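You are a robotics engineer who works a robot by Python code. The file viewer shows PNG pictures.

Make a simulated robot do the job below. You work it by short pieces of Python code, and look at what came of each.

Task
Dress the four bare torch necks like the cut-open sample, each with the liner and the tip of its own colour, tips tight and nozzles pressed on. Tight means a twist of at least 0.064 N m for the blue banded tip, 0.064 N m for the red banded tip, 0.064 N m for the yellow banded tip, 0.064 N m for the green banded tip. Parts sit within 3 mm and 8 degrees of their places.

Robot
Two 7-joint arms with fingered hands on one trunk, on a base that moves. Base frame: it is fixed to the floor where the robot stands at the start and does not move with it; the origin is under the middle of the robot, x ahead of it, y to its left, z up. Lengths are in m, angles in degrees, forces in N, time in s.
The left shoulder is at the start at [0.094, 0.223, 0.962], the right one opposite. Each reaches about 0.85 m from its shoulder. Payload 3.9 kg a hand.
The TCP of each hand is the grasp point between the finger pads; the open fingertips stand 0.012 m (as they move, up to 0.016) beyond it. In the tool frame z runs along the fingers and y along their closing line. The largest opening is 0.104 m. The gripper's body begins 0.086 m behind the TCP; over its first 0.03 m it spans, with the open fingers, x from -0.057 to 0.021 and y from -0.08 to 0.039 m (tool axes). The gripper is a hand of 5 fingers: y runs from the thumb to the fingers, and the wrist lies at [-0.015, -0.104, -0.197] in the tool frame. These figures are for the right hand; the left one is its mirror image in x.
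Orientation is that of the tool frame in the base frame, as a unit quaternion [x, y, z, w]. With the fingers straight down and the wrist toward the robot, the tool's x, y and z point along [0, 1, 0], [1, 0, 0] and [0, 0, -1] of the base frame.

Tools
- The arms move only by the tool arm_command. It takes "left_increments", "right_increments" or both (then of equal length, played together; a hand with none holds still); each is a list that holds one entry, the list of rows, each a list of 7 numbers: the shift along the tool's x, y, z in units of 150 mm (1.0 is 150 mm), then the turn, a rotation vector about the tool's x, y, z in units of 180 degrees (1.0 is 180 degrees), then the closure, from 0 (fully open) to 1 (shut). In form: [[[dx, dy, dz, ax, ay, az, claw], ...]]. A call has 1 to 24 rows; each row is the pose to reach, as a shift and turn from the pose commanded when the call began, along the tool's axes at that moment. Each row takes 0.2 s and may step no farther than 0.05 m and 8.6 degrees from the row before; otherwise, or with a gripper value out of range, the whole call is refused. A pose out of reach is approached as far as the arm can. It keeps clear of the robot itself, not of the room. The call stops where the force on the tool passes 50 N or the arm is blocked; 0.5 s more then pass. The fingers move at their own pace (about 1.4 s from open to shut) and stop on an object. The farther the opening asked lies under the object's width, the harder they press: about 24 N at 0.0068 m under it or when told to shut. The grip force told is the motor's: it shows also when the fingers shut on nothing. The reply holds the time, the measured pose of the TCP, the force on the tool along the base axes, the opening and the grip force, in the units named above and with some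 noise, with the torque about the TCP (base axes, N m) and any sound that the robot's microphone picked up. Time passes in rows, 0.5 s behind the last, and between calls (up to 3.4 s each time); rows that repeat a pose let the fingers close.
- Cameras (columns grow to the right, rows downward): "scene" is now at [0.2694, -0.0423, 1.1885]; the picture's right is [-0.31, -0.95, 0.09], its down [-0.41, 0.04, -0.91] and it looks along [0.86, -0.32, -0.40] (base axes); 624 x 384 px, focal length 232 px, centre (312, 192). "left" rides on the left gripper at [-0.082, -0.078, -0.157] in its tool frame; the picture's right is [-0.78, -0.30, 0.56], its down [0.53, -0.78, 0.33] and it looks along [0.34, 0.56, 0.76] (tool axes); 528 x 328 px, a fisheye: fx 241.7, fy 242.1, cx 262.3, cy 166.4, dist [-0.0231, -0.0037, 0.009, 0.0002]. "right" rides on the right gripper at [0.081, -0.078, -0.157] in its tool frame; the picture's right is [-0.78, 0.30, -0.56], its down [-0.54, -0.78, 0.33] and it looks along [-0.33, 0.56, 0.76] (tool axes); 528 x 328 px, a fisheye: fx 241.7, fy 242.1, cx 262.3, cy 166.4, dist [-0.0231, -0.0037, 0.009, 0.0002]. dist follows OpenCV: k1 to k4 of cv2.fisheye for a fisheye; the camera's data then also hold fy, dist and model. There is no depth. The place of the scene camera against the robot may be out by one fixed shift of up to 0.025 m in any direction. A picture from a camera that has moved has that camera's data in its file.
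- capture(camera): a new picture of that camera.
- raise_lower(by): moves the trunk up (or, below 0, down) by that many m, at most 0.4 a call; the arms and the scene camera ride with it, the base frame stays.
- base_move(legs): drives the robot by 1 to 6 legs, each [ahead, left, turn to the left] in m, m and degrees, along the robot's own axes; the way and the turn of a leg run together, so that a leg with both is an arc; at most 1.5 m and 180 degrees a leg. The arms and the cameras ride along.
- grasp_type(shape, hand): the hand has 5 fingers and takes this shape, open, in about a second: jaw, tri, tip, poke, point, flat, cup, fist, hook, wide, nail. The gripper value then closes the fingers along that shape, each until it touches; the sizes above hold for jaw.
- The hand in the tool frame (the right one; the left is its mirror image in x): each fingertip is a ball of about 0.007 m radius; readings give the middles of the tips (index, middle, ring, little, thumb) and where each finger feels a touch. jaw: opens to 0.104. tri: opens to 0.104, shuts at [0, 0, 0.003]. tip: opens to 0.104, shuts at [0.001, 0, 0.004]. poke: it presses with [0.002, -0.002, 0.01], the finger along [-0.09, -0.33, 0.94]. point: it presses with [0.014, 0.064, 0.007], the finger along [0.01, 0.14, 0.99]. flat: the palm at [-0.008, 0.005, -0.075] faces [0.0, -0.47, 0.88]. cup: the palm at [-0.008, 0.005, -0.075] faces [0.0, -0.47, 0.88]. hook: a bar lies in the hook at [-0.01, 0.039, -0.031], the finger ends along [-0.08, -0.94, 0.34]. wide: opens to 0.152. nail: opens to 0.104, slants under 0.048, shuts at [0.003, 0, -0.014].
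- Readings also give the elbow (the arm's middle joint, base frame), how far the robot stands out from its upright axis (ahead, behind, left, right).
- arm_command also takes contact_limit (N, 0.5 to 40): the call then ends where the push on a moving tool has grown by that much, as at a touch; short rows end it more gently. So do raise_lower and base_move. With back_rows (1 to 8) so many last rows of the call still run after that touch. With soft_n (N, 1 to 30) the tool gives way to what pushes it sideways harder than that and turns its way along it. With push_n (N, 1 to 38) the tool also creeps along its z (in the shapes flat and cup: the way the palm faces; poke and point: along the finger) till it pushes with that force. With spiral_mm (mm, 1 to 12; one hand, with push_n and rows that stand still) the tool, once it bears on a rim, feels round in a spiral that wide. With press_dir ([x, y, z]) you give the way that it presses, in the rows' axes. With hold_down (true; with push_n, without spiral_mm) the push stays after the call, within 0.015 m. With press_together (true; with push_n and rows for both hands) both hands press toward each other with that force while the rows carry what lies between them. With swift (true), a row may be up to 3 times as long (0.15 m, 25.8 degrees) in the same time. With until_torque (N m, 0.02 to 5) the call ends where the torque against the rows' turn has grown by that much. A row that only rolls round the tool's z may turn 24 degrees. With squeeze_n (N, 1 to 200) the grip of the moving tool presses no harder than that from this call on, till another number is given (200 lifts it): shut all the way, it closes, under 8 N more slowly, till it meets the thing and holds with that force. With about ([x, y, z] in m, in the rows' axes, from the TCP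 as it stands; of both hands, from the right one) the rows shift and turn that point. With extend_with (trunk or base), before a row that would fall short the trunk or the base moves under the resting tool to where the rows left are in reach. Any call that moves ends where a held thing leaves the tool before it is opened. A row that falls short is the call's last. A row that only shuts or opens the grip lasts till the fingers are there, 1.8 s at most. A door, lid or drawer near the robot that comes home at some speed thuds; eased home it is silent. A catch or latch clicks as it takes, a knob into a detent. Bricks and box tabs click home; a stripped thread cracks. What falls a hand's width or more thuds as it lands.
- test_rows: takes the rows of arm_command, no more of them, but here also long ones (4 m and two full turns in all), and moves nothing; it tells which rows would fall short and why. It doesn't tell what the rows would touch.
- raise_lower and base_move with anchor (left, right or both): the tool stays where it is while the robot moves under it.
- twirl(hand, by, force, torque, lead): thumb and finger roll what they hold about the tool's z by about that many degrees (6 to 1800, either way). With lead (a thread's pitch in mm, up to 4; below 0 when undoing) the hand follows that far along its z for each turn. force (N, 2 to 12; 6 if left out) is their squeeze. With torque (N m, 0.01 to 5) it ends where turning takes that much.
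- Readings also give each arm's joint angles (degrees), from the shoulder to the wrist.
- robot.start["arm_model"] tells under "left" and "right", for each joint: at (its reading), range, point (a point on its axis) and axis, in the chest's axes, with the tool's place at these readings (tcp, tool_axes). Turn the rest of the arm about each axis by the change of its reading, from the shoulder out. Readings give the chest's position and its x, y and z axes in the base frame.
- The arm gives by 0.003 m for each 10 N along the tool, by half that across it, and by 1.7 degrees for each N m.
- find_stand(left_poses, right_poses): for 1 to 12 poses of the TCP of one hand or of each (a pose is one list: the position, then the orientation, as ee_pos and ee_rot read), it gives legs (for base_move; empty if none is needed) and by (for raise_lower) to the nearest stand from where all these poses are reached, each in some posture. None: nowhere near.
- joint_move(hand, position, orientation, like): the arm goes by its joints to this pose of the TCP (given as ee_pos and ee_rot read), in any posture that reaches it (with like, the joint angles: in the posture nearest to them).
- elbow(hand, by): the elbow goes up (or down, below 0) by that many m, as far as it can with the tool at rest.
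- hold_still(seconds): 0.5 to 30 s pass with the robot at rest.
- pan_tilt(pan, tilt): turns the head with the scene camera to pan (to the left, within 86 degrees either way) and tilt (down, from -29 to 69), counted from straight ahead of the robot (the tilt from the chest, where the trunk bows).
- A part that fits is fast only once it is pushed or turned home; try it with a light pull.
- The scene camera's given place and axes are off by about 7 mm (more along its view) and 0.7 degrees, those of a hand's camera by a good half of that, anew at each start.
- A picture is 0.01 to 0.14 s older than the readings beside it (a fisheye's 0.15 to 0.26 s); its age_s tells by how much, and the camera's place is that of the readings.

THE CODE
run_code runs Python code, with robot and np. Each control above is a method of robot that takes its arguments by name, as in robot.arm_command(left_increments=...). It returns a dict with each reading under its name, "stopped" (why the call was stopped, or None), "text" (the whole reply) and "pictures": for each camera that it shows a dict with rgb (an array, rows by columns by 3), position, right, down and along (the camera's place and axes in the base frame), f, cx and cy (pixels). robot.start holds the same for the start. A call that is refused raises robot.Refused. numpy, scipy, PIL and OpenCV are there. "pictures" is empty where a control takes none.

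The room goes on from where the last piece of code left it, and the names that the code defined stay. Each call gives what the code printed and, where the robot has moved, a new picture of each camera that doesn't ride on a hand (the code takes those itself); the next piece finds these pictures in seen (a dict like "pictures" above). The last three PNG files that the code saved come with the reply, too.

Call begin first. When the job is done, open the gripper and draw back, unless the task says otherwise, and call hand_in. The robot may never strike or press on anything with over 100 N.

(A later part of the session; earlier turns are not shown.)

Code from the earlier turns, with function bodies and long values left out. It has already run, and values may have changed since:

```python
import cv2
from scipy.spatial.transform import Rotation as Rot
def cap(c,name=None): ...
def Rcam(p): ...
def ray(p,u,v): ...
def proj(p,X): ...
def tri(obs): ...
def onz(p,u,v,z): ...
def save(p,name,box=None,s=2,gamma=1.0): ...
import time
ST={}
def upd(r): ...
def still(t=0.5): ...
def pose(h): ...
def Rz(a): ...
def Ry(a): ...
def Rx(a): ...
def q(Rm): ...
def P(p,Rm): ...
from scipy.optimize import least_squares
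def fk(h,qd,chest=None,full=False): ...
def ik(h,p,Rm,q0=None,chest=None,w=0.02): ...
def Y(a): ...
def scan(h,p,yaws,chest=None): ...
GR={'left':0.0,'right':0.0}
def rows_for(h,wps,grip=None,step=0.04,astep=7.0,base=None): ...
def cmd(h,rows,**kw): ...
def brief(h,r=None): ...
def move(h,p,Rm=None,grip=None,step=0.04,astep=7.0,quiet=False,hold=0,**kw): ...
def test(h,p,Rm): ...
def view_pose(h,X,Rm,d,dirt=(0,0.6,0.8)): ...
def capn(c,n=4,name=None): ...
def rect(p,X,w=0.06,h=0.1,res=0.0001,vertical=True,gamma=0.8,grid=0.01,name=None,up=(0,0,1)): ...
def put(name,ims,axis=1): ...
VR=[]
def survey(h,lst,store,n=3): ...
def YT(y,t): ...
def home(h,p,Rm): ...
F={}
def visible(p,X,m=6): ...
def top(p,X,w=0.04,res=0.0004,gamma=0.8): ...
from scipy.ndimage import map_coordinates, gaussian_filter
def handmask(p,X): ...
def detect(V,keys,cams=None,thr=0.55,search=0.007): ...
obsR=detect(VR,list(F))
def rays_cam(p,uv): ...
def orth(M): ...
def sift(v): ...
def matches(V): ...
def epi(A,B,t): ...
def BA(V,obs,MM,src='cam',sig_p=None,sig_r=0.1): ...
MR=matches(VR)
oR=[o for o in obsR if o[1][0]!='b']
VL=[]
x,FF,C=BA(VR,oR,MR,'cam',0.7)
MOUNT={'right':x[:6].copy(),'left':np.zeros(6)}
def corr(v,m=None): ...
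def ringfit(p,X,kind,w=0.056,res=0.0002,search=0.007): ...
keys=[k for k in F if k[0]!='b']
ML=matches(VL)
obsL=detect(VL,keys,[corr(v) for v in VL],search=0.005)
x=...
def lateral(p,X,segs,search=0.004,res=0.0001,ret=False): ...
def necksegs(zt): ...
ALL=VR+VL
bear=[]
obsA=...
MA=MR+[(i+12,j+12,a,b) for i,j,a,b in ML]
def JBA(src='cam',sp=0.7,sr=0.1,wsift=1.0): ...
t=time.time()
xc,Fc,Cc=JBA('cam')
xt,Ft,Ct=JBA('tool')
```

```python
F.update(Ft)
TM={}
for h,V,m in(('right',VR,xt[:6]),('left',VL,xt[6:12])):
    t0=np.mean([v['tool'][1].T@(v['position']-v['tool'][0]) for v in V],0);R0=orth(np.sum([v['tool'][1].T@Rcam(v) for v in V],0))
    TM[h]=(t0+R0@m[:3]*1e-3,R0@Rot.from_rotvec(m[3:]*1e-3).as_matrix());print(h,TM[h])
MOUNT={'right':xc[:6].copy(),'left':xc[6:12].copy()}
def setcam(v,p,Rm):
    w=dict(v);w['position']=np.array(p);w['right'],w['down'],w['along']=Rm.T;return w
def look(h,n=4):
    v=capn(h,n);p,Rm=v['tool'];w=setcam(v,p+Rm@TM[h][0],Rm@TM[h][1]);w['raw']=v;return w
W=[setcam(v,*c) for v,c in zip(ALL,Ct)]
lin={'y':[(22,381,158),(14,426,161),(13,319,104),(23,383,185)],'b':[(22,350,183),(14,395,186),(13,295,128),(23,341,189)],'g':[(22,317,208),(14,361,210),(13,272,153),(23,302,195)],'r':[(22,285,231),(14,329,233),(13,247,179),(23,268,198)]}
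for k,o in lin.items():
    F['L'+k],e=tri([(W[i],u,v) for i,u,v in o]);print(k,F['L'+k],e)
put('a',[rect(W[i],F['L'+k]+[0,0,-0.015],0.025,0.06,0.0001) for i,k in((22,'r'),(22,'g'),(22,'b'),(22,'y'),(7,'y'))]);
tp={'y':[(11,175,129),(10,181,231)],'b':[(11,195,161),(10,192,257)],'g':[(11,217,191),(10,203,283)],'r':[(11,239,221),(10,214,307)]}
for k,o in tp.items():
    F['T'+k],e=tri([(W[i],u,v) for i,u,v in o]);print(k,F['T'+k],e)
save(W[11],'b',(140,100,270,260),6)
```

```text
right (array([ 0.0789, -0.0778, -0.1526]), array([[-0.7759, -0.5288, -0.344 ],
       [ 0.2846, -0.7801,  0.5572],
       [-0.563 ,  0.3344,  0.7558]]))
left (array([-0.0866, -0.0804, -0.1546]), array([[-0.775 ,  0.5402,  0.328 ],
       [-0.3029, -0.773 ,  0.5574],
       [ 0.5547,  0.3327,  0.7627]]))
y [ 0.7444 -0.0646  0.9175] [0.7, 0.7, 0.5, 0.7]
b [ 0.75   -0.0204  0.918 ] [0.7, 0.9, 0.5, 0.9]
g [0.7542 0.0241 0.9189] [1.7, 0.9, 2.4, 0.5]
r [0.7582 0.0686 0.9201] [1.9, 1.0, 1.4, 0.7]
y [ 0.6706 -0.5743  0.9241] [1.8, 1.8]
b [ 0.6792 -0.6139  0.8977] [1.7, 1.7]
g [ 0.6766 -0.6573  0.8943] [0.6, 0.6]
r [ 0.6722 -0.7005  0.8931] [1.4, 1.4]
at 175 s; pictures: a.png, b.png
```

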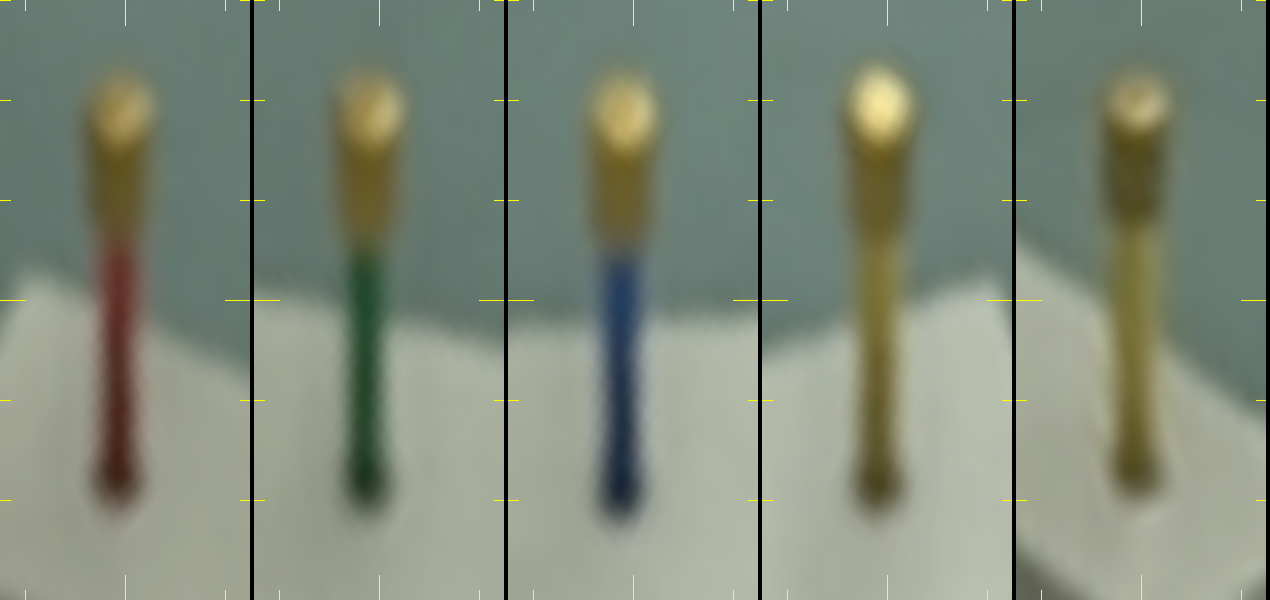

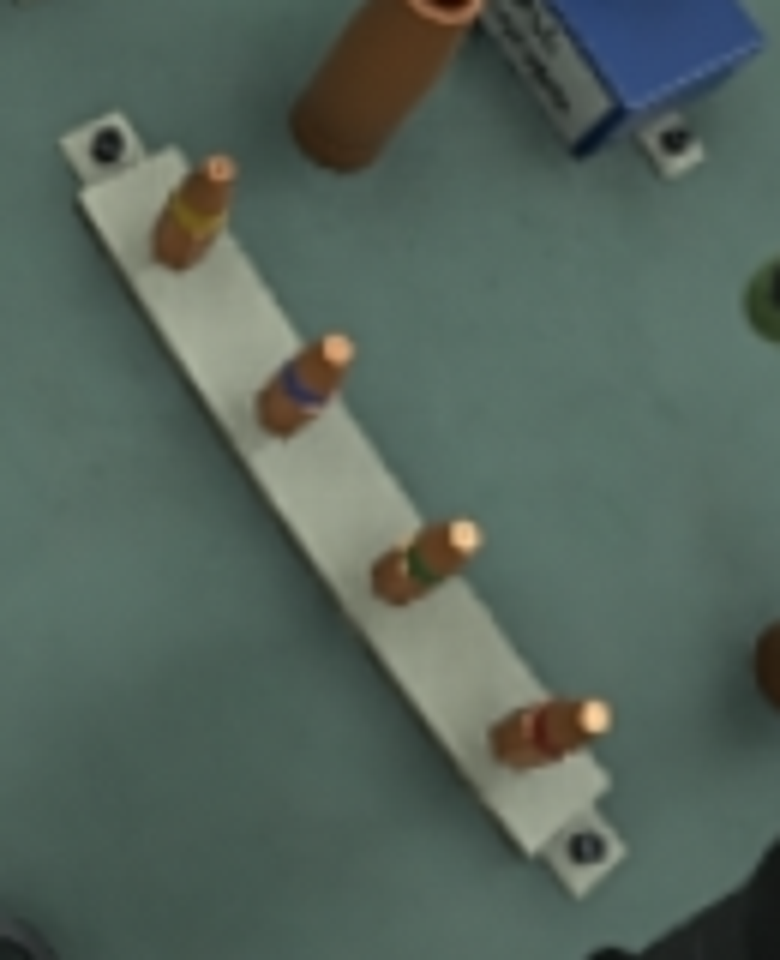

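```python
def grip(h,g,n=2,**kw):
    return cmd(h,[[0,0,0,0,0,0,float(g)]]*n,**kw)
def shape(h,s):
    r=upd(robot.grasp_type(shape=s,hand=h));GR[h]=0.0;return r
ims=[]
for s in('tip','tri','nail'):
    shape('left',s);print(s,ST['left_width'],ST['left_fingertips'])
    for g in(0.6,0.75,0.85,0.95):
        grip('left',g);print(' ',g,ST['left_width'],ST['left_finger_force'],ST['left_fingertips'])
        if g in(0.75,0.95):
            v=look('left',2);im=v['rgb'].copy();p,Rm=v['tool']
            im=cv2.resize(im[100:300,130:350],None,fx=2,fy=2,interpolation=cv2.INTER_CUBIC)
            for t in ST['left_fingertips']+[[0,0,0]]:
                u=(proj(v,p+Rm@np.array(t))-[130,100]+0.5)*2-0.5;cv2.circle(im,(int(round(u[0])),int(round(u[1]))),2,(255,0,0),-1)
            ims.append(im)
put('a',[put(None,ims[0::2]),put(None,ims[1::2])],0);
```

```text
tip 0.1035 [[0.0003, 0.0578, 0.0034], [0.0093, -0.0042, -0.0468], [0.0252, -0.0073, -0.0533], [0.0372, -0.009, -0.0568], [0.0003, -0.0596, 0.0021]]
  0.6 0.0408 0.0 [[-0.0004, 0.0279, 0.0029], [0.0088, -0.0045, -0.0467], [0.0248, -0.0075, -0.0554], [0.0358, -0.0081, -0.0625], [-0.0002, -0.0289, 0.0028]]
  0.75 0.0242 0.2 [[0.0001, 0.0197, 0.0041], [0.0088, -0.0045, -0.0467], [0.0249, -0.0075, -0.0559], [0.0369, -0.0082, -0.0621], [-0.0001, -0.0215, 0.0033]]
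  0.85 0.0139 0.0 [[-0.0015, 0.0143, 0.0044], [0.0088, -0.0045, -0.0467], [0.0254, -0.0068, -0.0543], [0.0369, -0.0082, -0.0621], [0.0001, -0.0142, 0.0036]]
  0.95 0.0027 0.0 [[-0.0009, 0.0095, 0.0046], [0.0088, -0.0045, -0.0467], [0.0254, -0.0068, -0.0543], [0.0356, -0.0083, -0.0622], [0.0002, -0.0092, 0.0028]]
tri 0.1 [[-0.0079, 0.0576, 0.0034], [0.0091, 0.0536, 0.0039], [0.0254, -0.0068, -0.0543], [0.0356, -0.0083, -0.0622], [0.0004, -0.0586, 0.0019]]
  0.6 0.0413 0.2 [[-0.0075, 0.0275, 0.0033], [0.0096, 0.0284, 0.0024], [0.0256, -0.007, -0.056], [0.0356, -0.0083, -0.0622], [-0.0001, -0.0294, 0.0034]]
  0.75 0.0248 0.1 [[-0.0086, 0.0197, 0.0045], [0.0086, 0.0199, 0.0042], [0.0256, -0.0064, -0.0552], [0.0356, -0.0083, -0.0622], [-0.0003, -0.021, 0.0032]]
  0.85 0.0142 0.1 [[-0.0081, 0.0151, 0.0035], [0.0086, 0.0139, 0.0038], [0.0256, -0.0064, -0.0552], [0.0375, -0.008, -0.0615], [0.0003, -0.0151, 0.0028]]
  0.95 0.0066 0.2 [[-0.0088, 0.01, 0.0045], [0.0092, 0.0092, 0.0023], [0.0253, -0.007, -0.0554], [0.0357, -0.0079, -0.062], [-0.0001, -0.0085, 0.0022]]
nail 0.0932 [[-0.0015, 0.0537, 0.004], [0.0094, -0.0052, -0.0435], [0.0253, -0.007, -0.0554], [0.0357, -0.0079, -0.062], [-0.0002, -0.058, 0.0025]]
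  0.6 0.042 0.1 [[-0.0012, 0.0283, -0.0141], [0.0094, -0.0043, -0.0475], [0.0253, -0.007, -0.0554], [0.0357, -0.0079, -0.062], [-0.0013, -0.0282, -0.0138]]
  0.75 0.0253 0.1 [[-0.0026, 0.0205, -0.0143], [0.0094, -0.0043, -0.0475], [0.025, -0.0068, -0.0551], [0.0357, -0.0079, -0.062], [-0.0019, -0.0208, -0.0153]]
  0.85 0.0149 0.1 [[-0.0029, 0.0152, -0.0144], [0.0094, -0.0043, -0.0475], [0.025, -0.0068, -0.0551], [0.0371, -0.0079, -0.0615], [-0.0031, -0.0157, -0.0145]]
  0.95 0.0042 0.0 [[-0.0043, 0.0103, -0.0128], [0.0094, -0.0043, -0.0475], [0.025, -0.0068, -0.0551], [0.0378, -0.0081, -0.0622], [-0.0034, -0.0104, -0.0147]]
at 196 s; pictures: scene, a.png
```

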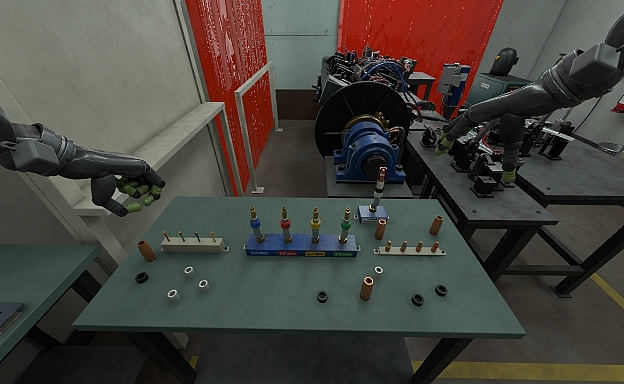

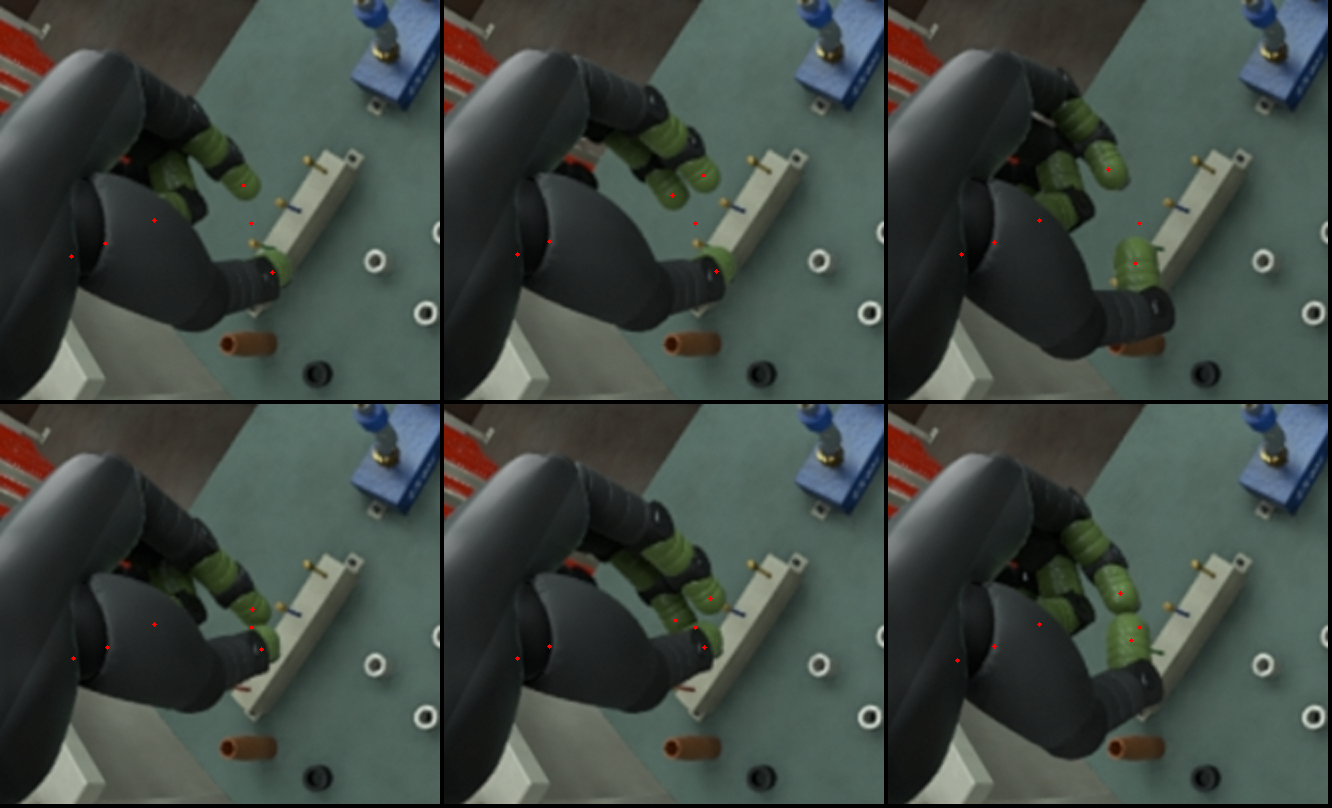

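```python
shape('left','tip')
def mark(im,cyls,p,X,res,col=(255,0,255)):
    """draw circles (x,y,z,r) into a rect() picture about X"""
    H,Wd=im.shape[:2];d=X-p['position'];ex=np.cross(d,[0,0,1.]);ex/=np.linalg.norm(ex);n=np.cross(ex,[0,0,1.])
    im=im.copy()
    for cx,cy,cz,r_ in cyls:
        th=np.linspace(0,2*np.pi,40,endpoint=False);Q=np.stack([cx+r_*np.cos(th),cy+r_*np.sin(th),np.full(40,cz)],1)
        D=Q-p['position'];t=((X-p['position'])@n)/(D@n);Z=p['position']+D*t[:,None]-X
        for a,b in zip(Z@ex,Z[:,2]): cv2.circle(im,(int(round(Wd/2+a/res)),int(round(H/2-b/res))),1,col,-1)
    return im
def side(p,X,cyls=(),w=0.04,h=0.07,res=0.00015,gamma=0.7):
    X=np.array(X,float);return mark(rect(p,X,w,h,res,gamma=gamma),cyls,p,X,res)
for k,o in {'b2':[(0,89,185),(11,31,74),(10,71,139),(4,172,185)],'b3':[(0,151,318),(11,89,224),(10,96,278),(4,86,294)],'b4':[(11,139,262),(10,128,317)],'b1':[(13,294,256),(14,357,312),(15,343,312)],'n1':[(14,308,280),(15,275,320),(7,22,102),(2,114,20)],'n4':[(0,303,307),(10,270,304),(18,383,12)]}.items():
    F[k],e=tri([(W[i],u,v) for i,u,v in o]);print(k,F[k],e)
ims=[]
for i,k,cy in((7,'w3',[(0.8727,.0095),(0.849,.0095)]),(11,'w4',[(0.8727,.0095),(0.849,.0095)]),(9,'n2',[(0.9152,.0102),(0.849,.0125)]),(9,'b2',[(0.861,.012),(0.849,.012)]),(11,'b2',[(0.861,.012),(0.849,.012)])):
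    X=F[k].copy();X[2]=0.875
    ims.append(side(W[i],X,[(X[0],X[1],z,r_) for z,r_ in cy],h=0.11))
put('a',ims);
```

```text
b2 [ 0.5651 -0.3582  0.8624] [1.2, 1.0, 1.8, 0.4]
b3 [ 0.5357 -0.5859  0.8585] [1.6, 0.8, 0.1, 1.3]
b4 [ 0.5544 -0.6588  0.8298] [0.4, 0.4]
b1 [0.6615 0.1098 0.8536] [0.8, 0.3, 1.0]
n1 [0.7305 0.121  0.9119] [0.9, 1.9, 0.7, 2.2]
n4 [ 0.7533 -0.7482  0.9062] [1.4, 2.3, 0.9]
at 197 s; pictures: scene, a.png
```

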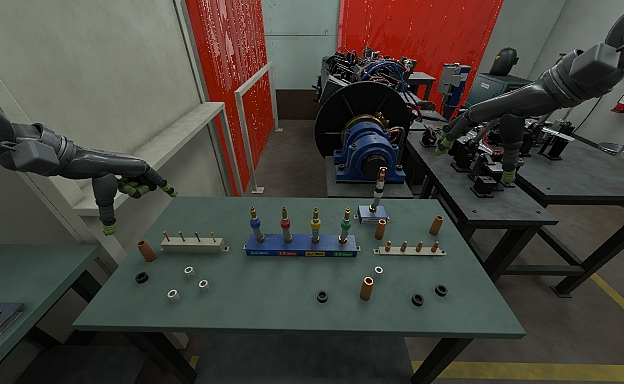

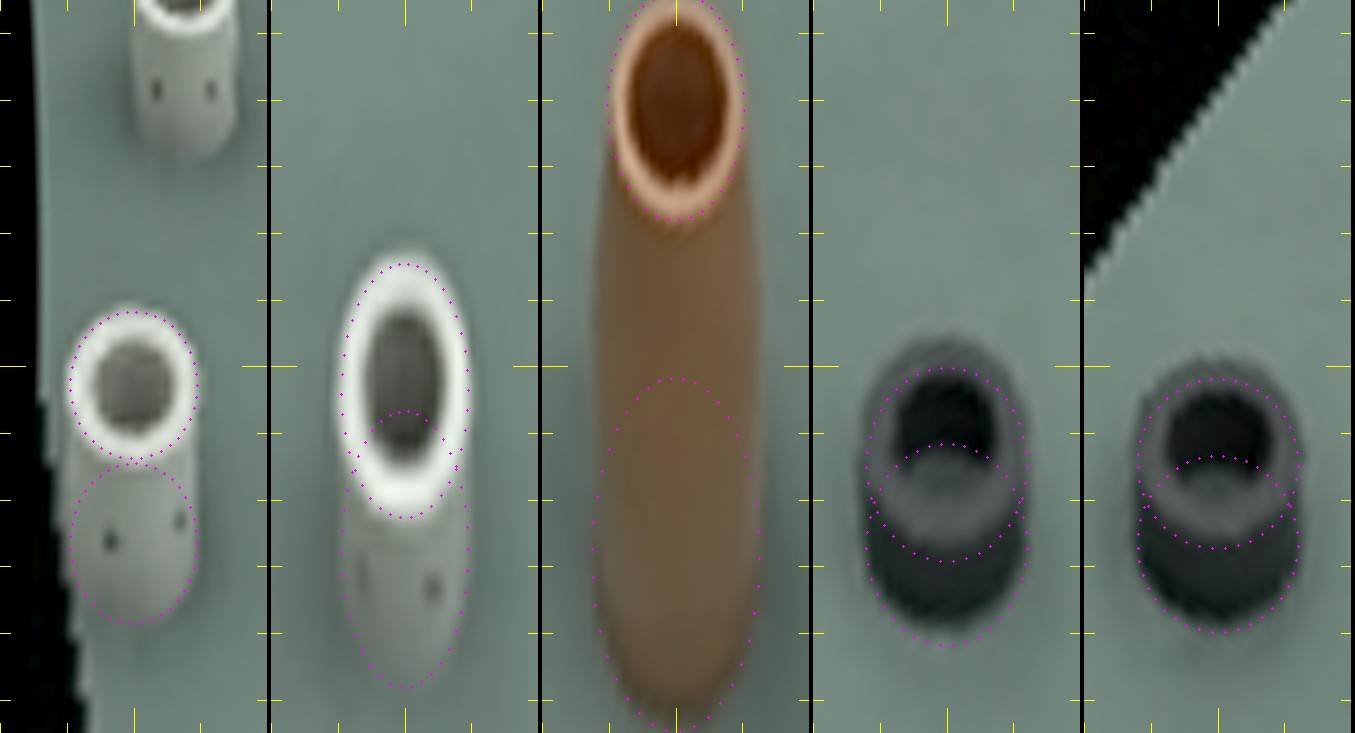

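```python
ZT=0.850
from scipy.spatial import ConvexHull
def circ(X,r_,n=72,ax=None):
    th=np.linspace(0,2*np.pi,n,endpoint=False)
    if ax is None: e1,e2=np.array([1.,0,0]),np.array([0,1.,0])
    else:
        e1=np.cross(ax,[0,1.,0]);e1/=np.linalg.norm(e1);e2=np.cross(ax,e1)
    return np.array(X)+r_*(np.cos(th)[:,None]*e1+np.sin(th)[:,None]*e2)
def resample(poly,ds=0.5):
    poly=np.vstack([poly,poly[:1]]);s=np.r_[0,np.cumsum(np.linalg.norm(np.diff(poly,axis=0),axis=1))]
    t=np.arange(0,s[-1],ds);Q=np.stack([np.interp(t,s,poly[:,0]),np.interp(t,s,poly[:,1])],1)
    T=np.roll(Q,-1,0)-np.roll(Q,1,0);T/=np.linalg.norm(T,axis=1,keepdims=True)
    return Q,np.stack([T[:,1],-T[:,0]],1)
def fingermask(v,uv,rad=0.0095):
    """True where the hand's own fingertips hide the picture points"""
    p,Rm=v['tool'];D=rays_cam(v,uv)@Rcam(v).T;m=np.zeros(len(uv),bool)
    for t in v.get('tips',[]):
        t=np.array(t)
        if t[2]<-0.03: continue
        for s in np.linspace(0,1,5):
            c=p+Rm@(t+s*np.array([0,np.sign(t[1])*0.010,-0.025]))-v['position']
            m|=np.linalg.norm(np.cross(D,c),axis=1)<rad
    return m
def look(h,n=4):
    v=capn(h,n);p,Rm=v['tool'];w=setcam(v,p+Rm@TM[h][0],Rm@TM[h][1]);w['raw']=v;w['tips']=ST[h+'_fingertips'];return w
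def outline_fit(v,X,prof,inner=(),search=5,mask=True,zoom=8):
    """X: a point on the axis; prof: (dz,r) circles whose hull is the outline; inner: whole circles that also show as edges"""
    X=np.array(X,float)
    for it in range(2):
        pts=np.vstack([proj(v,circ(X+[0,0,dz],r_)) for dz,r_ in prof]);Q,N=resample(pts[ConvexHull(pts).vertices])
        for dz,r_ in inner:
            a,b=resample(proj(v,circ(X+[0,0,dz],r_)));Q=np.vstack([Q,a]);N=np.vstack([N,b])
        if mask:
            m=~fingermask(v,Q);Q=Q[m];N=N[m]
        img=np.sqrt(v['rgb'].astype(np.float32)+4);img=cv2.GaussianBlur(img,(0,0),0.5)
        def sc(s):
            a=(Q+s+0.5*N).astype(np.float32)[None];b=(Q+s-0.5*N).astype(np.float32)[None]
            d=cv2.remap(img,a[...,0],a[...,1],cv2.INTER_CUBIC)-cv2.remap(img,b[...,0],b[...,1],cv2.INTER_CUBIC)
            return np.sqrt(np.linalg.norm(d[0],axis=1)+0.05).mean()
        rg,st=(search,0.5) if it==0 else (0.7,0.07)
        g=np.arange(-rg,rg+st/2,st);Sx=np.array([[sc(np.array([a,b])) for a in g] for b in g])
        j,i=np.unravel_index(np.argmax(Sx),Sx.shape);s=np.array([g[i],g[j]])
        u=proj(v,X)+s;X=onz(v,u[0],u[1],X[2])
    c=proj(v,X+[0,0,np.mean([a for a,b in prof])]);hw=int(max(30,np.abs(Q-c).max()+8));x0,y0=int(c[0])-hw,int(c[1])-hw
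    zoom=400/(2*hw)
    M=np.array([[zoom,0,-x0*zoom],[0,zoom,-y0*zoom]],np.float32)
    im=cv2.warpAffine(v['rgb'],M,(400,400),flags=cv2.INTER_CUBIC);im=(255*(im/255.)**0.7).astype(np.uint8)
    for a in (Q+s)[::4]: cv2.circle(im,(int(round((a[0]-x0)*zoom)),int(round((a[1]-y0)*zoom))),1,(255,0,255),-1)
    return X,Sx.max(),im
PROF={'b':([(0,0.0125),(-0.013,0.0125)],[]),'w':([(0,0.010),(-0.0225,0.010)],[(0,0.0063),(0,0.010)]),'n':([(0,0.0102),(-0.032,0.0125),(-0.065,0.0125)],[(0,0.0076),(0,0.0102)])}
HT={'b':0.013,'w':0.0225,'n':0.065}
for k,idx in(('b1',(13,14,15)),('b2',(0,3,5,9,11)),('b3',(4,10,11)),('b4',(10,11))):
    Xs=[]
    for i in idx:
        X=F[k].copy();X[2]=ZT+0.013
        X,s,im=outline_fit(W[i],X,*PROF['b'],search=6,mask=False);Xs.append(X)
    print(k,np.array(Xs)[:,:2].T);F[k]=np.median(Xs,0)
shape('right','tri');grip('right',0.35)
r=move('right',F['b2']+[0,0,0.2],Y(20));r=move('right',F['b2']+[0,0,0.04],Y(20));still()
v=look('right');X,s,im=outline_fit(v,F['b2'],*PROF['b']);print(X,s,ST['right_joint angles']);save(v,'a');put('b',[im]);
```

```text
b1 [[0.6612 0.6559 0.6606]
 [0.1103 0.1151 0.1099]]
b2 [[ 0.5647  0.5682  0.5646  0.5649  0.5651]
 [-0.3563 -0.3588 -0.3563 -0.3564 -0.3575]]
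b3 [[ 0.532   0.5374  0.5343]
 [-0.5844 -0.5902 -0.5852]]
b4 [[ 0.5488  0.5532]
 [-0.6579 -0.6577]]
right p=[ 0.5649 -0.3543  1.0641] tilt=0.4 yaw=20.2 F=[-0.9, 0.4, 0.7] w=0.0673 gf=0.1 stop=None err 2.3
right p=[ 0.5649 -0.3559  0.9057] tilt=0.3 yaw=20.2 F=[0.0, -0.4, -0.6] w=0.0673 gf=0.1 stop=None err 2.7
[ 0.5648 -0.3568  0.863 ] 1.3463827 [77.6, 35.3, -95.4, 122.5, 38.7, -69.7, 70.3]
at 203 s; pictures: scene, a.png, b.png
```

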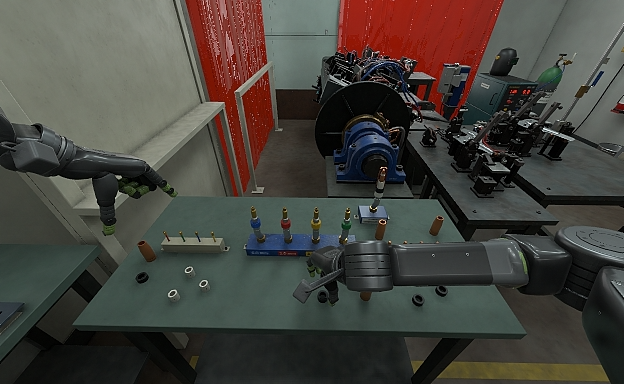

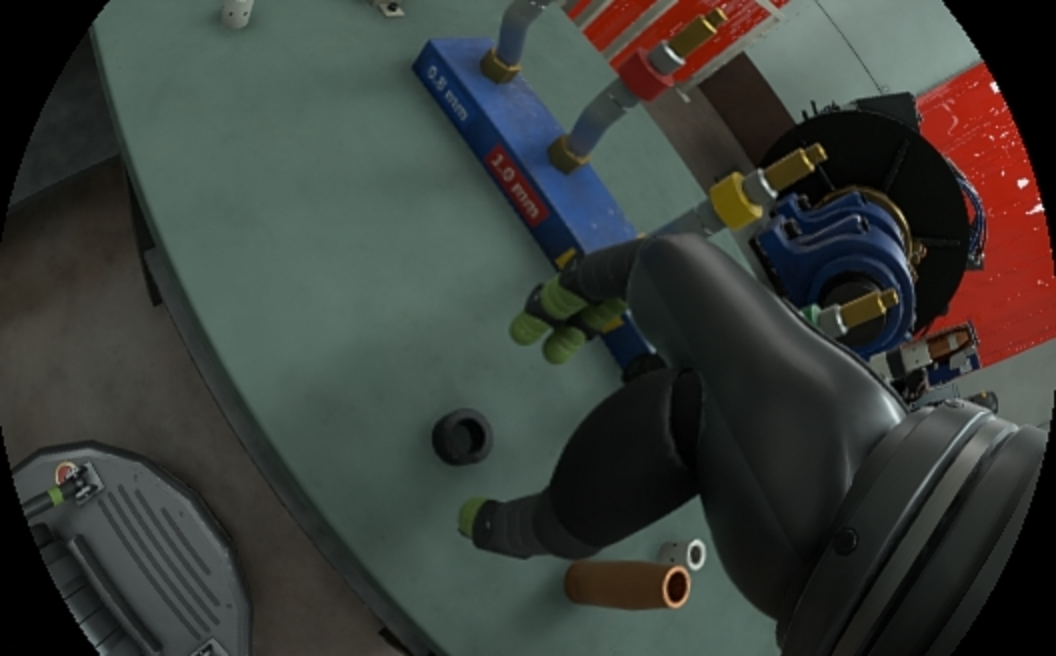

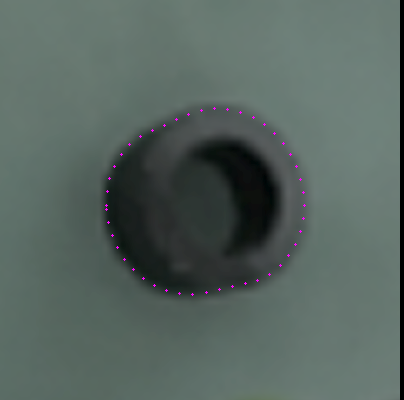

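```python
def rel(h,d,n=1,grip=None,rv=(0,0,0),hold=0,**kw):
    """shift by world vector d (m), turn by world rotvec rv (deg), from the commanded pose"""
    Rm=pose(h)[1];g=GR[h] if grip is None else grip
    a=Rm.T@np.array(d,float)/0.15;b=Rm.T@np.array(rv,float)/180
    rows=[[float(x) for x in np.r_[a*i/n,b*i/n,g]] for i in range(1,n+1)]
    return cmd(h,rows+[rows[-1]]*hold,**kw)
v0=look('right');p0=pose('right')[0];c0=v0['raw']['position'];X0=outline_fit(v0,X,*PROF['b'])[0];cum=np.zeros(3)
for d in[(2,0,0),(0.5,0,0),(0.5,0,0),(-0.5,0,0),(-0.5,0,0),(-2,0,0),(0,3,0),(0,0.3,0),(0,-0.3,0),(0,-3,0),(0,0,10),(0,0,-10),(0,0,0),(0,0,0)]:
    cum+=d;rel('right',np.array(d)/1000,hold=1);still(0.5);v=look('right',3)
    w=setcam(v,v0['position']+[0,0,cum[2]/1000],Rcam(v0));w['tool']=(v0['tool'][0]+[0,0,cum[2]/1000],v0['tool'][1])
    Xn=outline_fit(w,X0,*PROF['b'])[0]
    print('cmd',cum,'visual',((X0-Xn)[:2]*1000).round(2),'tool',((pose('right')[0]-p0)*1000).round(1),'cam',((v['raw']['position']-c0)*1000).round(1),'rot',Rot.from_matrix(v['tool'][1]@v0['tool'][1].T).as_rotvec(degrees=True).round(2))
```

```text
cmd [2. 0. 0.] visual [ 1.89 -0.9 ] tool [ 3.3 -1.3 -2. ] cam [ 3.1 -0.5 -0.9] rot [-0.   -0.   -0.41]
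cmd [2.5 0.  0. ] visual [ 2.67 -0.88] tool [ 3.  -0.7 -1.2] cam [ 3.5  0.1 -1. ] rot [-0.   -0.   -0.41]
cmd [3. 0. 0.] visual [ 2.82 -0.65] tool [ 2.7 -2.3 -2.8] cam [ 4.5  0.8 -1.4] rot [-0.   -0.   -0.41]
cmd [2.5 0.  0. ] visual [ 2.5  -0.54] tool [ 3.7 -1.3 -1.7] cam [ 4.3  1.  -1.3] rot [-0.   -0.   -0.41]
cmd [2. 0. 0.] visual [ 1.43 -0.11] tool [ 2.3  0.  -3.5] cam [ 2.9  0.  -1.3] rot [-0.   -0.   -0.41]
cmd [0. 0. 0.] visual [-0.99 -1.01] tool [-0.5 -1.1 -3.1] cam [ 1.  -1.  -1.5] rot [-0.   -0.   -0.41]
cmd [0. 3. 0.] visual [-0.92  2.92] tool [ 0.5  2.9 -3.6] cam [ 1.1  1.8 -2.6] rot [-0.   -0.   -0.41]
cmd [0.  3.3 0. ] visual [-1.09  2.98] tool [ 0.2  3.1 -3.4] cam [ 0.8  1.9 -2.4] rot [-0.   -0.   -0.41]
cmd [0. 3. 0.] visual [-1.09  2.98] tool [ 0.2  3.1 -3.4] cam [ 0.8  1.9 -2.4] rot [-0.   -0.   -0.41]
cmd [0. 0. 0.] visual [-0.43 -0.6 ] tool [ 0.3 -1.3 -4.4] cam [ 2.6  0.5 -2.2] rot [-0.   -0.   -0.41]
cmd [ 0.  0. 10.] visual [0.46 0.52] tool [ 1.2 -0.6  8.2] cam [1.  1.7 7.5] rot [-0.   -0.   -0.41]
cmd [0. 0. 0.] visual [-0.33  1.12] tool [ 0.8  0.7 -4.3] cam [ 1.9  0.4 -3.3] rot [-0.03  0.16 -0.41]
cmd [0. 0. 0.] visual [-0.   0.9] tool [ 0.9  0.6 -4.2] cam [ 2.   0.3 -3.2] rot [-0.   -0.   -0.41]
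cmd [0. 0. 0.] visual [-0.11  0.91] tool [ 0.9  0.6 -4.2] cam [ 2.   0.4 -3.2] rot [-0.   -0.   -0.41]
at 218 s; pictures: scene
```

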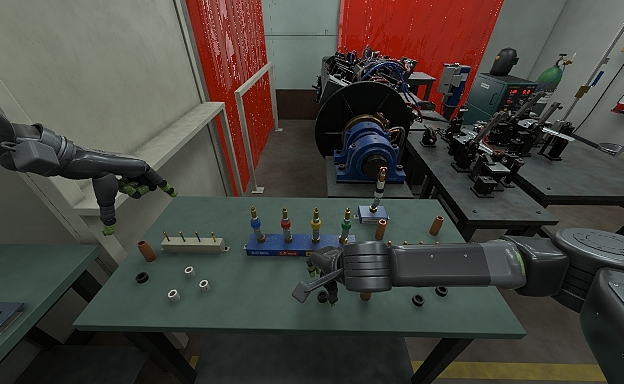

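```python
for k in Fc: F[k]=(Fc[k]+Ft[k])/2
ZT=0.8505
def look(h,n=3):
    v=capn(h,n);p,Rm=v['tool'];c=corr(v)
    pos=(p+Rm@TM[h][0]+c['position'])/2;Rc=orth(Rm@TM[h][1]+Rcam(c))
    w=setcam(v,pos,Rc);w['raw']=v;w['tips']=ST[h+'_fingertips']
    Rt=Rc@TM[h][1].T;w['tool']=(pos-Rt@TM[h][0],Rt)
    return w
def est(h): return look(h,1)['tool']
def goto(h,p,Rm=None,step=0.02,tol=0.0012,iters=3,grip=None,**kw):
    """move with the averaged pose estimate, repeating till near"""
    for it in range(iters):
        b=est(h);Rm_=b[1] if Rm is None else Rm
        if it and np.linalg.norm(b[0]-p)<tol and np.degrees(Rot.from_matrix(b[1].T@Rm_).magnitude())<0.4: break
        rows=rows_for(h,[(p,Rm_)],grip,step,7.0,base=b)
        r=cmd(h,(rows+[rows[-1]])[:24],**kw)
        if r['stopped']: print('STOP',r['stopped']);break
    return est(h)
def g_for(w): return float(np.clip(1-(w+0.002)/0.108,0,1))
h='right'
goto(h,F['b2']+[0,0,0.012],Y(20),grip=0.5)
v=look(h);X,s,im=outline_fit(v,np.r_[F['b2'][:2],ZT+0.013],*PROF['b']);print(X,s,v['tool'][0]);put('b',[im])
tgt=np.r_[X[:2],ZT+0.0125]
print(goto(h,tgt,Y(20),step=0.005,contact_limit=4)[0],brief(h))
v=look(h);X,s,im2=outline_fit(v,np.r_[F['b2'][:2],ZT+0.013],*PROF['b']);print(X,s,v['tool'][0]);put('b',[im,im2]);
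```

```text
[ 0.5642 -0.3555  0.8635] 1.4688642 [ 0.5647 -0.3554  0.8748]
[ 0.5649 -0.355   0.8634] right p=[ 0.5655 -0.3554  0.8621] tilt=0.4 yaw=19.8 F=[-1.1, 0.6, 0.5] w=0.0516 gf=0.1 stop=None
[ 0.5637 -0.3563  0.8635] 1.4042603 [ 0.5649 -0.355   0.8634]
at 222 s; pictures: scene, b.png
```

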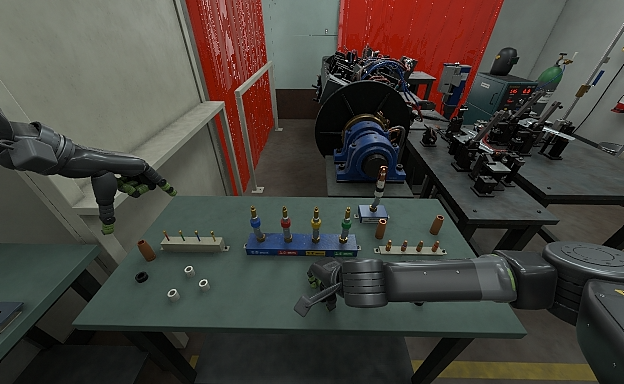

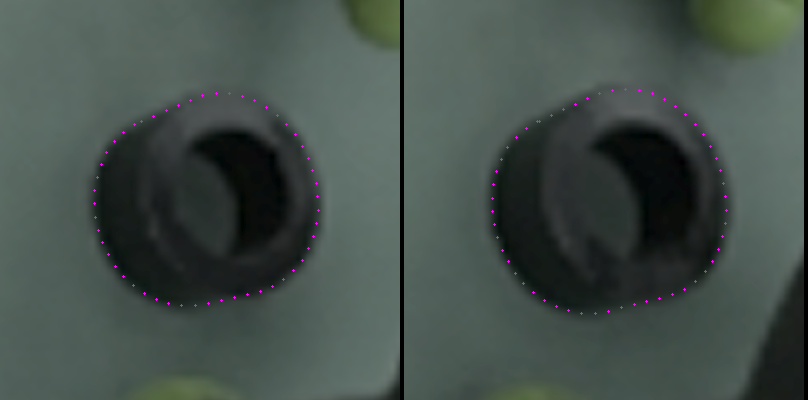

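```python
rel(h,(-0.0008,-0.0008,-0.0005),grip=0.68)
r=grip(h,1.0,3,squeeze_n=7);print(r['text'])
v=look(h);put('a',[outline_fit(v,np.r_[F['b2'][:2],ZT+0.013],*PROF['b'])[2]]);print(v['tool'][0]);zpick=v['tool'][0][2]
r=rel(h,(0,0,0.03),n=4);print(brief(h))
v=look(h);p,Rm=v['tool'];X,s,im=outline_fit(v,p+[0,0,ZT+0.013-zpick],*PROF['b'],inner=None) if False else outline_fit(v,p+[0,0,ZT+0.013-zpick],*PROF['b']);print(Rm.T@(X-p));put('b',[im]);
```

```text
time: 224.9
left_ee_pos: [0.6187, -0.0184, 1.1187]
left_ee_rot: [0.887, 0.462, -0.003, 0.005]
left_ft_force: [-0.1, 0.6, -0.7]
left_mean force: [-0.08, 0.01, -0.21]
left_wrist_torque: [-0.02, -0.02, -0.02]
left_width: 0.102
left_finger_force: 0.1
left_shape: tip
left_fingertips: [[0.0001, 0.0597, 0.0013], [0.0094, -0.0043, -0.0475], [0.025, -0.0068, -0.0551], [0.0378, -0.0081, -0.0622], [0.0, -0.0601, 0.0016]]
left_joint angles: [74.5, 74.2, -47.6, 115.5, 90.4, -78.9, 11.4]
left_elbow: [0.34, 0.24, 1.184]
right_ee_pos: [0.5644, -0.3548, 0.8623]
right_ee_rot: [0.575, 0.818, 0.003, 0.003]
right_ft_force: [-0.5, 0.6, 0.1]
right_mean force: [-0.1, 0.07, -0.04]
right_wrist_torque: [0.03, 0.0, -0.01]
right_width: 0.0225
right_finger_force: 7.1
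right_shape: tri
right_fingertips: [[0.0089, 0.0181, 0.0048], [-0.0087, 0.018, 0.0031], [-0.0251, -0.0077, -0.0648], [-0.0364, -0.0077, -0.0695], [0.0001, -0.0169, 0.0019]]
right_touch: [[0.007, 0.0128, 0.0034], [-0.0064, 0.0121, 0.0026], -, -, [0.0013, -0.011, 0.0022]]
right_joint angles: [72.6, 34.9, -97.7, 119.9, 31.7, -67.0, 71.9]
right_elbow: [0.4092, -0.7018, 1.1091]
right joints allow a turn about the tool's z of: [110.0, -50.0]
trunk travel left (down, up): [-0.317, 0.074]
robot x, y, heading: [0.1692, -0.282, -5.9]
stands out: [0.484, 0.358, 0.609, 0.458]
chest position: [0.1463, -0.2751, 1.2016]
chest axes: [[0.9946, -0.1012, -0.0231], [0.1012, 0.9949, -0.0012], [0.0231, -0.0012, 0.9997]]
head pan, tilt: [0.0, 35.1]
[ 0.5638 -0.3554  0.8634]
right p=[ 0.5641 -0.3573  0.8928] tilt=0.5 yaw=19.8 F=[-0.2, 0.2, 0.4] w=0.0216 gf=7.7 stop=None
[-0.0006  0.0009 -0.0001]
at 226 s; pictures: scene, a.png, b.png
```

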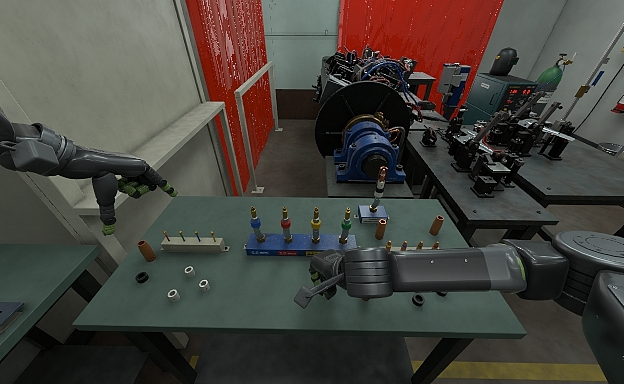

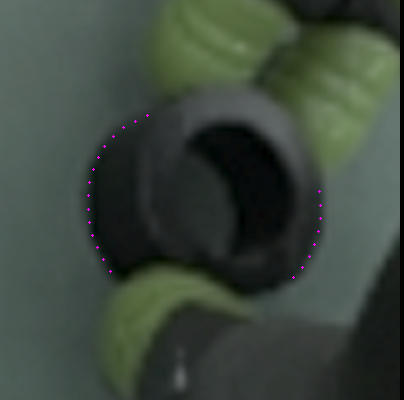

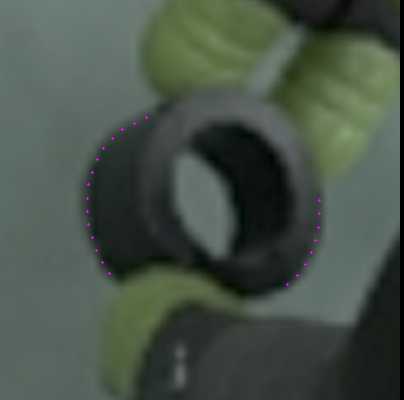

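```python
HELD={'right':Rm.T@(X-p)}
N=F['Ny'];print(N)
move(h,np.r_[p[:2],1.07],Y(20),quiet=True)
move(h,np.r_[N[:2],1.07],Y(30),quiet=True)
b=goto(h,np.r_[N[:2],N[2]+0.013+0.006]-Y(30)@HELD[h],Y(30));print(b[0],brief(h))
v=look(h);save(v,'a')
def neckcyl(N): return [(N[0],N[1],N[2]+dz,r_) for dz,r_ in((0,.004),(-0.010,.006),(-0.035,.008),(-0.048,.013),(-0.065,.013))]
put('b',[side(v,F[k]+[0,0,-0.03],neckcyl(F[k]),h=0.13,res=0.00018) for k in('Nb','Nr','Ny','Ng')]);
for k in('Nb','Nr','Ny','Ng'): print(k,[np.round(lateral(v,F[k],[s_])[0]*1000,2) for s_ in necksegs(N[2])])
```

```text
[ 0.7015 -0.3529  1.0254]
code7:23: RuntimeWarning: invalid value encountered in arccos
  return f"{h} p={p} tilt={np.degrees(np.arccos(-Rm[2,2])):.1f} yaw={np.degrees(np.arctan2(Rm[1,1],Rm[0,1])):.1f} F={r.get(h+'_ft_force')} w={r[h+'_width']} gf={r[h+'_finger_force']} stop={r['stopped']}"
[ 0.7    -0.3529  1.043 ] right p=[ 0.701  -0.3526  1.0431] tilt=nan yaw=29.6 F=[0.0, 0.2, -0.1] w=0.0215 gf=5.0 stop=None
Nb [np.float64(0.2), np.float64(0.1)]
Nr [np.float64(-0.0), np.float64(-0.0)]
Ny [np.float64(1.0), np.float64(0.9)]
Ng [np.float64(2.2), np.float64(2.1)]
at 232 s; pictures: scene, a.png, b.png
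```

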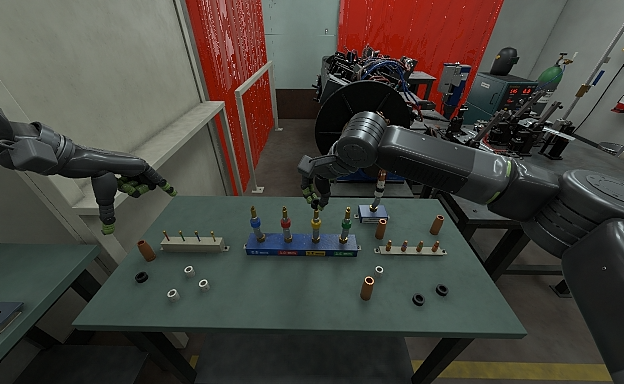

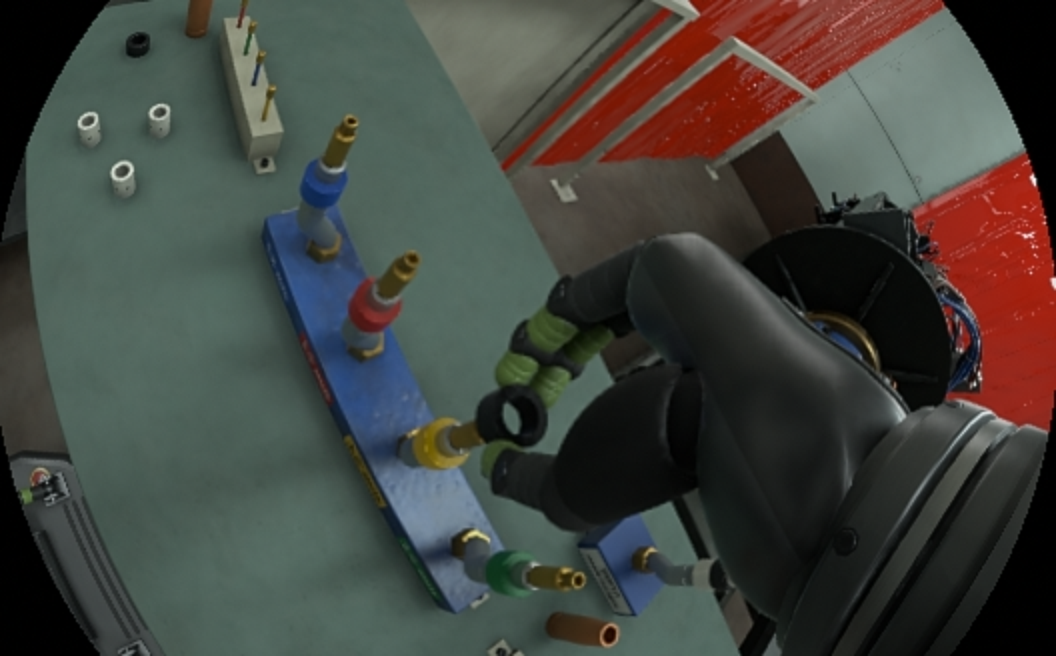

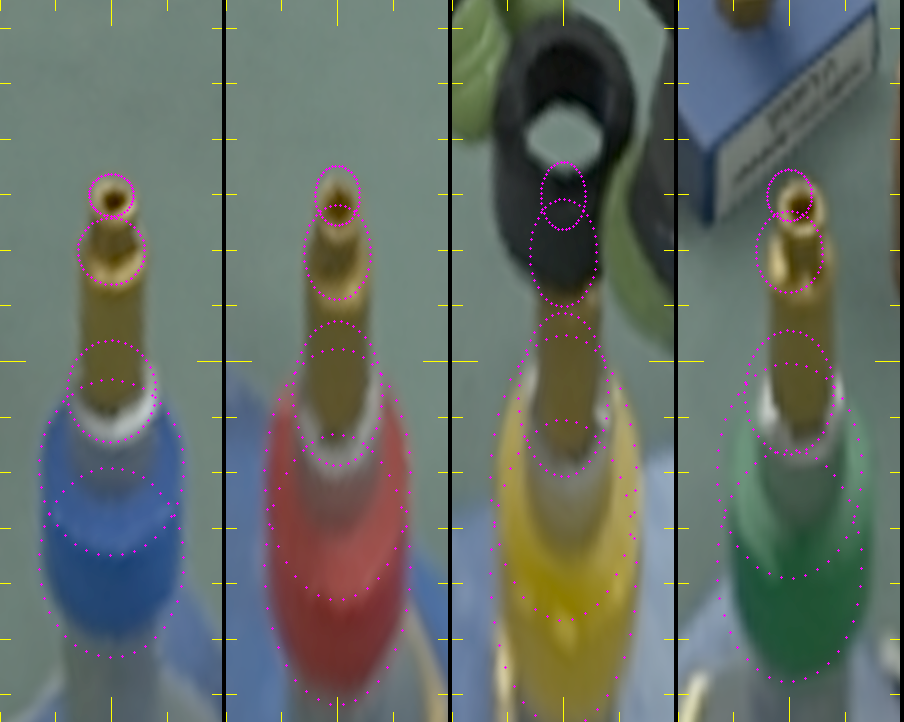

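```python
def brief(h,r=None):
    r=r or ST
    p,Rm=pose(h)
    return f"{h} p={p} tilt={np.degrees(np.arccos(min(1,-Rm[2,2]))):.1f} yaw={np.degrees(np.arctan2(Rm[1,1],Rm[0,1])):.1f} F={r.get(h+'_ft_force')} w={r[h+'_width']} gf={r[h+'_finger_force']} stop={r['stopped']}"
NV=[v]
for p_,Rm_ in(((0.70,-0.353,1.055),Y(30)),((0.70,-0.40,1.055),Y(15)),((0.70,-0.44,1.055),Y(40)),((0.68,-0.42,1.055),Y(60)),((0.69,-0.33,1.055),Y(55)),((0.71,-0.29,1.055),Y(35)),((0.66,-0.35,1.055),Y(30)),((0.73,-0.36,1.055),Y(30)),((0.70,-0.353,1.055),Y(30))):
    move(h,p_,Rm_,quiet=True,hold=1);NV.append(look(h))
NK=('Nb','Nr','Ny','Ng')
def bearings(v,keys=NK,segf=None):
    out=[]
    for k in keys:
        X=F[k];d=X-v['position']
        for z0,z1,r_ in (segf(k) if segf else necksegs(X[2])):
            ex=np.cross(d,[0,0,1.]);ex/=np.linalg.norm(ex)
            Q=np.array([np.r_[X[:2],z]+s*r_*ex for z in(z0,z1) for s in(-1,1)])
            if not all(visible(v,q_,5) for q_ in Q): continue
            if any(handmask2(v,q_) for q_ in Q): continue
            o,ex,s=lateral(v,X,[(z0,z1,r_)])
            if s>1.8: out.append((k,(z0+z1)/2,o,ex,s))
    return out
def handmask2(v,X):
    u=proj(v,X)
    if 'tips' in v and fingermask(v,u[None],0.011)[0]: return True
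    uu=(524.6-u[0],u[1]) if v['cam']=='left' else u
    poly=np.array([(272,145),(290,125),(345,113),(400,150),(460,195),(528,205),(528,328),(385,328),(335,240),(300,270),(272,262),(275,215),(300,185),(275,165)],np.float32)
    return cv2.pointPolygonTest(poly,(float(uu[0]),float(uu[1])),True)>-3
for v in NV:
    print([(k,round(o*1000,1)) for k,z,o,ex,s in bearings(v)])
put('a',[put(None,[v['rgb'] for v in NV[i:i+2]]) for i in (2,4,6)],0);
```

```text
right p=[ 0.7077 -0.2905  1.0572] tilt=0.3 yaw=35.5 F=[-0.4, 0.6, 0.1] w=0.0208 gf=5.3 stop=None err 3.2
right p=[ 0.7306 -0.3565  1.0549] tilt=0.2 yaw=30.3 F=[0.9, 0.1, 0.0] w=0.019 gf=7.1 stop=None err 3.6
right p=[ 0.6996 -0.356   1.0557] tilt=0.3 yaw=29.6 F=[0.0, -0.6, 0.2] w=0.019 gf=6.8 stop=None err 3.1
[('Nb', np.float64(0.2)), ('Nb', np.float64(0.1)), ('Nr', np.float64(-0.0)), ('Nr', np.float64(-0.0)), ('Ny', np.float64(0.9)), ('Ng', np.float64(2.2)), ('Ng', np.float64(2.1))]
[('Nb', np.float64(-0.6)), ('Nb', np.float64(-0.4)), ('Nr', np.float64(-0.6)), ('Nr', np.float64(-0.4)), ('Ny', np.float64(-0.5)), ('Ng', np.float64(-0.2)), ('Ng', np.float64(-0.5))]
[('Nb', np.float64(-0.4)), ('Nb', np.float64(-0.4)), ('Nr', np.float64(-0.5)), ('Nr', np.float64(-0.6)), ('Ny', np.float64(-0.4)), ('Ny', np.float64(-0.8)), ('Ng', np.float64(-0.2))]
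[('Nb', np.float64(1.1)), ('Nr', np.float64(0.9)), ('Nr', np.float64(0.3)), ('Ny', np.float64(0.5)), ('Ny', np.float64(0.7)), ('Ng', np.float64(-0.4)), ('Ng', np.float64(-0.0))]
[('Nb', np.float64(-4.0)), ('Nb', np.float64(-4.0)), ('Nr', np.float64(-3.6)), ('Nr', np.float64(-3.6)), ('Ny', np.float64(-2.2)), ('Ny', np.float64(-2.3)), ('Ng', np.float64(-1.3))]
[('Nb', np.float64(-0.0)), ('Nb', np.float64(0.1)), ('Nr', np.float64(0.5)), ('Nr', np.float64(0.4)), ('Ny', np.float64(0.9))]
[('Nb', np.float64(-1.0)), ('Nb', np.float64(-1.0)), ('Nr', np.float64(0.1)), ('Nr', np.float64(-0.0)), ('Ny', np.float64(1.1)), ('Ny', np.float64(1.2))]
[('Nb', np.float64(1.4)), ('Nb', np.float64(1.6)), ('Nr', np.float64(1.0)), ('Nr', np.float64(1.2))]
[('Nb', np.float64(-0.1)), ('Nb', np.float64(0.1)), ('Nr', np.float64(-0.2)), ('Nr', np.float64(-0.0)), ('Ny', np.float64(0.1)), ('Ny', np.float64(-0.2)), ('Ng', np.float64(-0.1)), ('Ng', np.float64(-0.1))]
[('Nb', np.float64(0.8)), ('Nb', np.float64(0.7)), ('Nr', np.float64(1.2)), ('Nr', np.float64(1.2)), ('Ny', np.float64(2.0)), ('Ny', np.float64(2.1)), ('Ng', np.float64(1.9)), ('Ng', np.float64(1.7))]
at 243 s; pictures: scene, a.png
```

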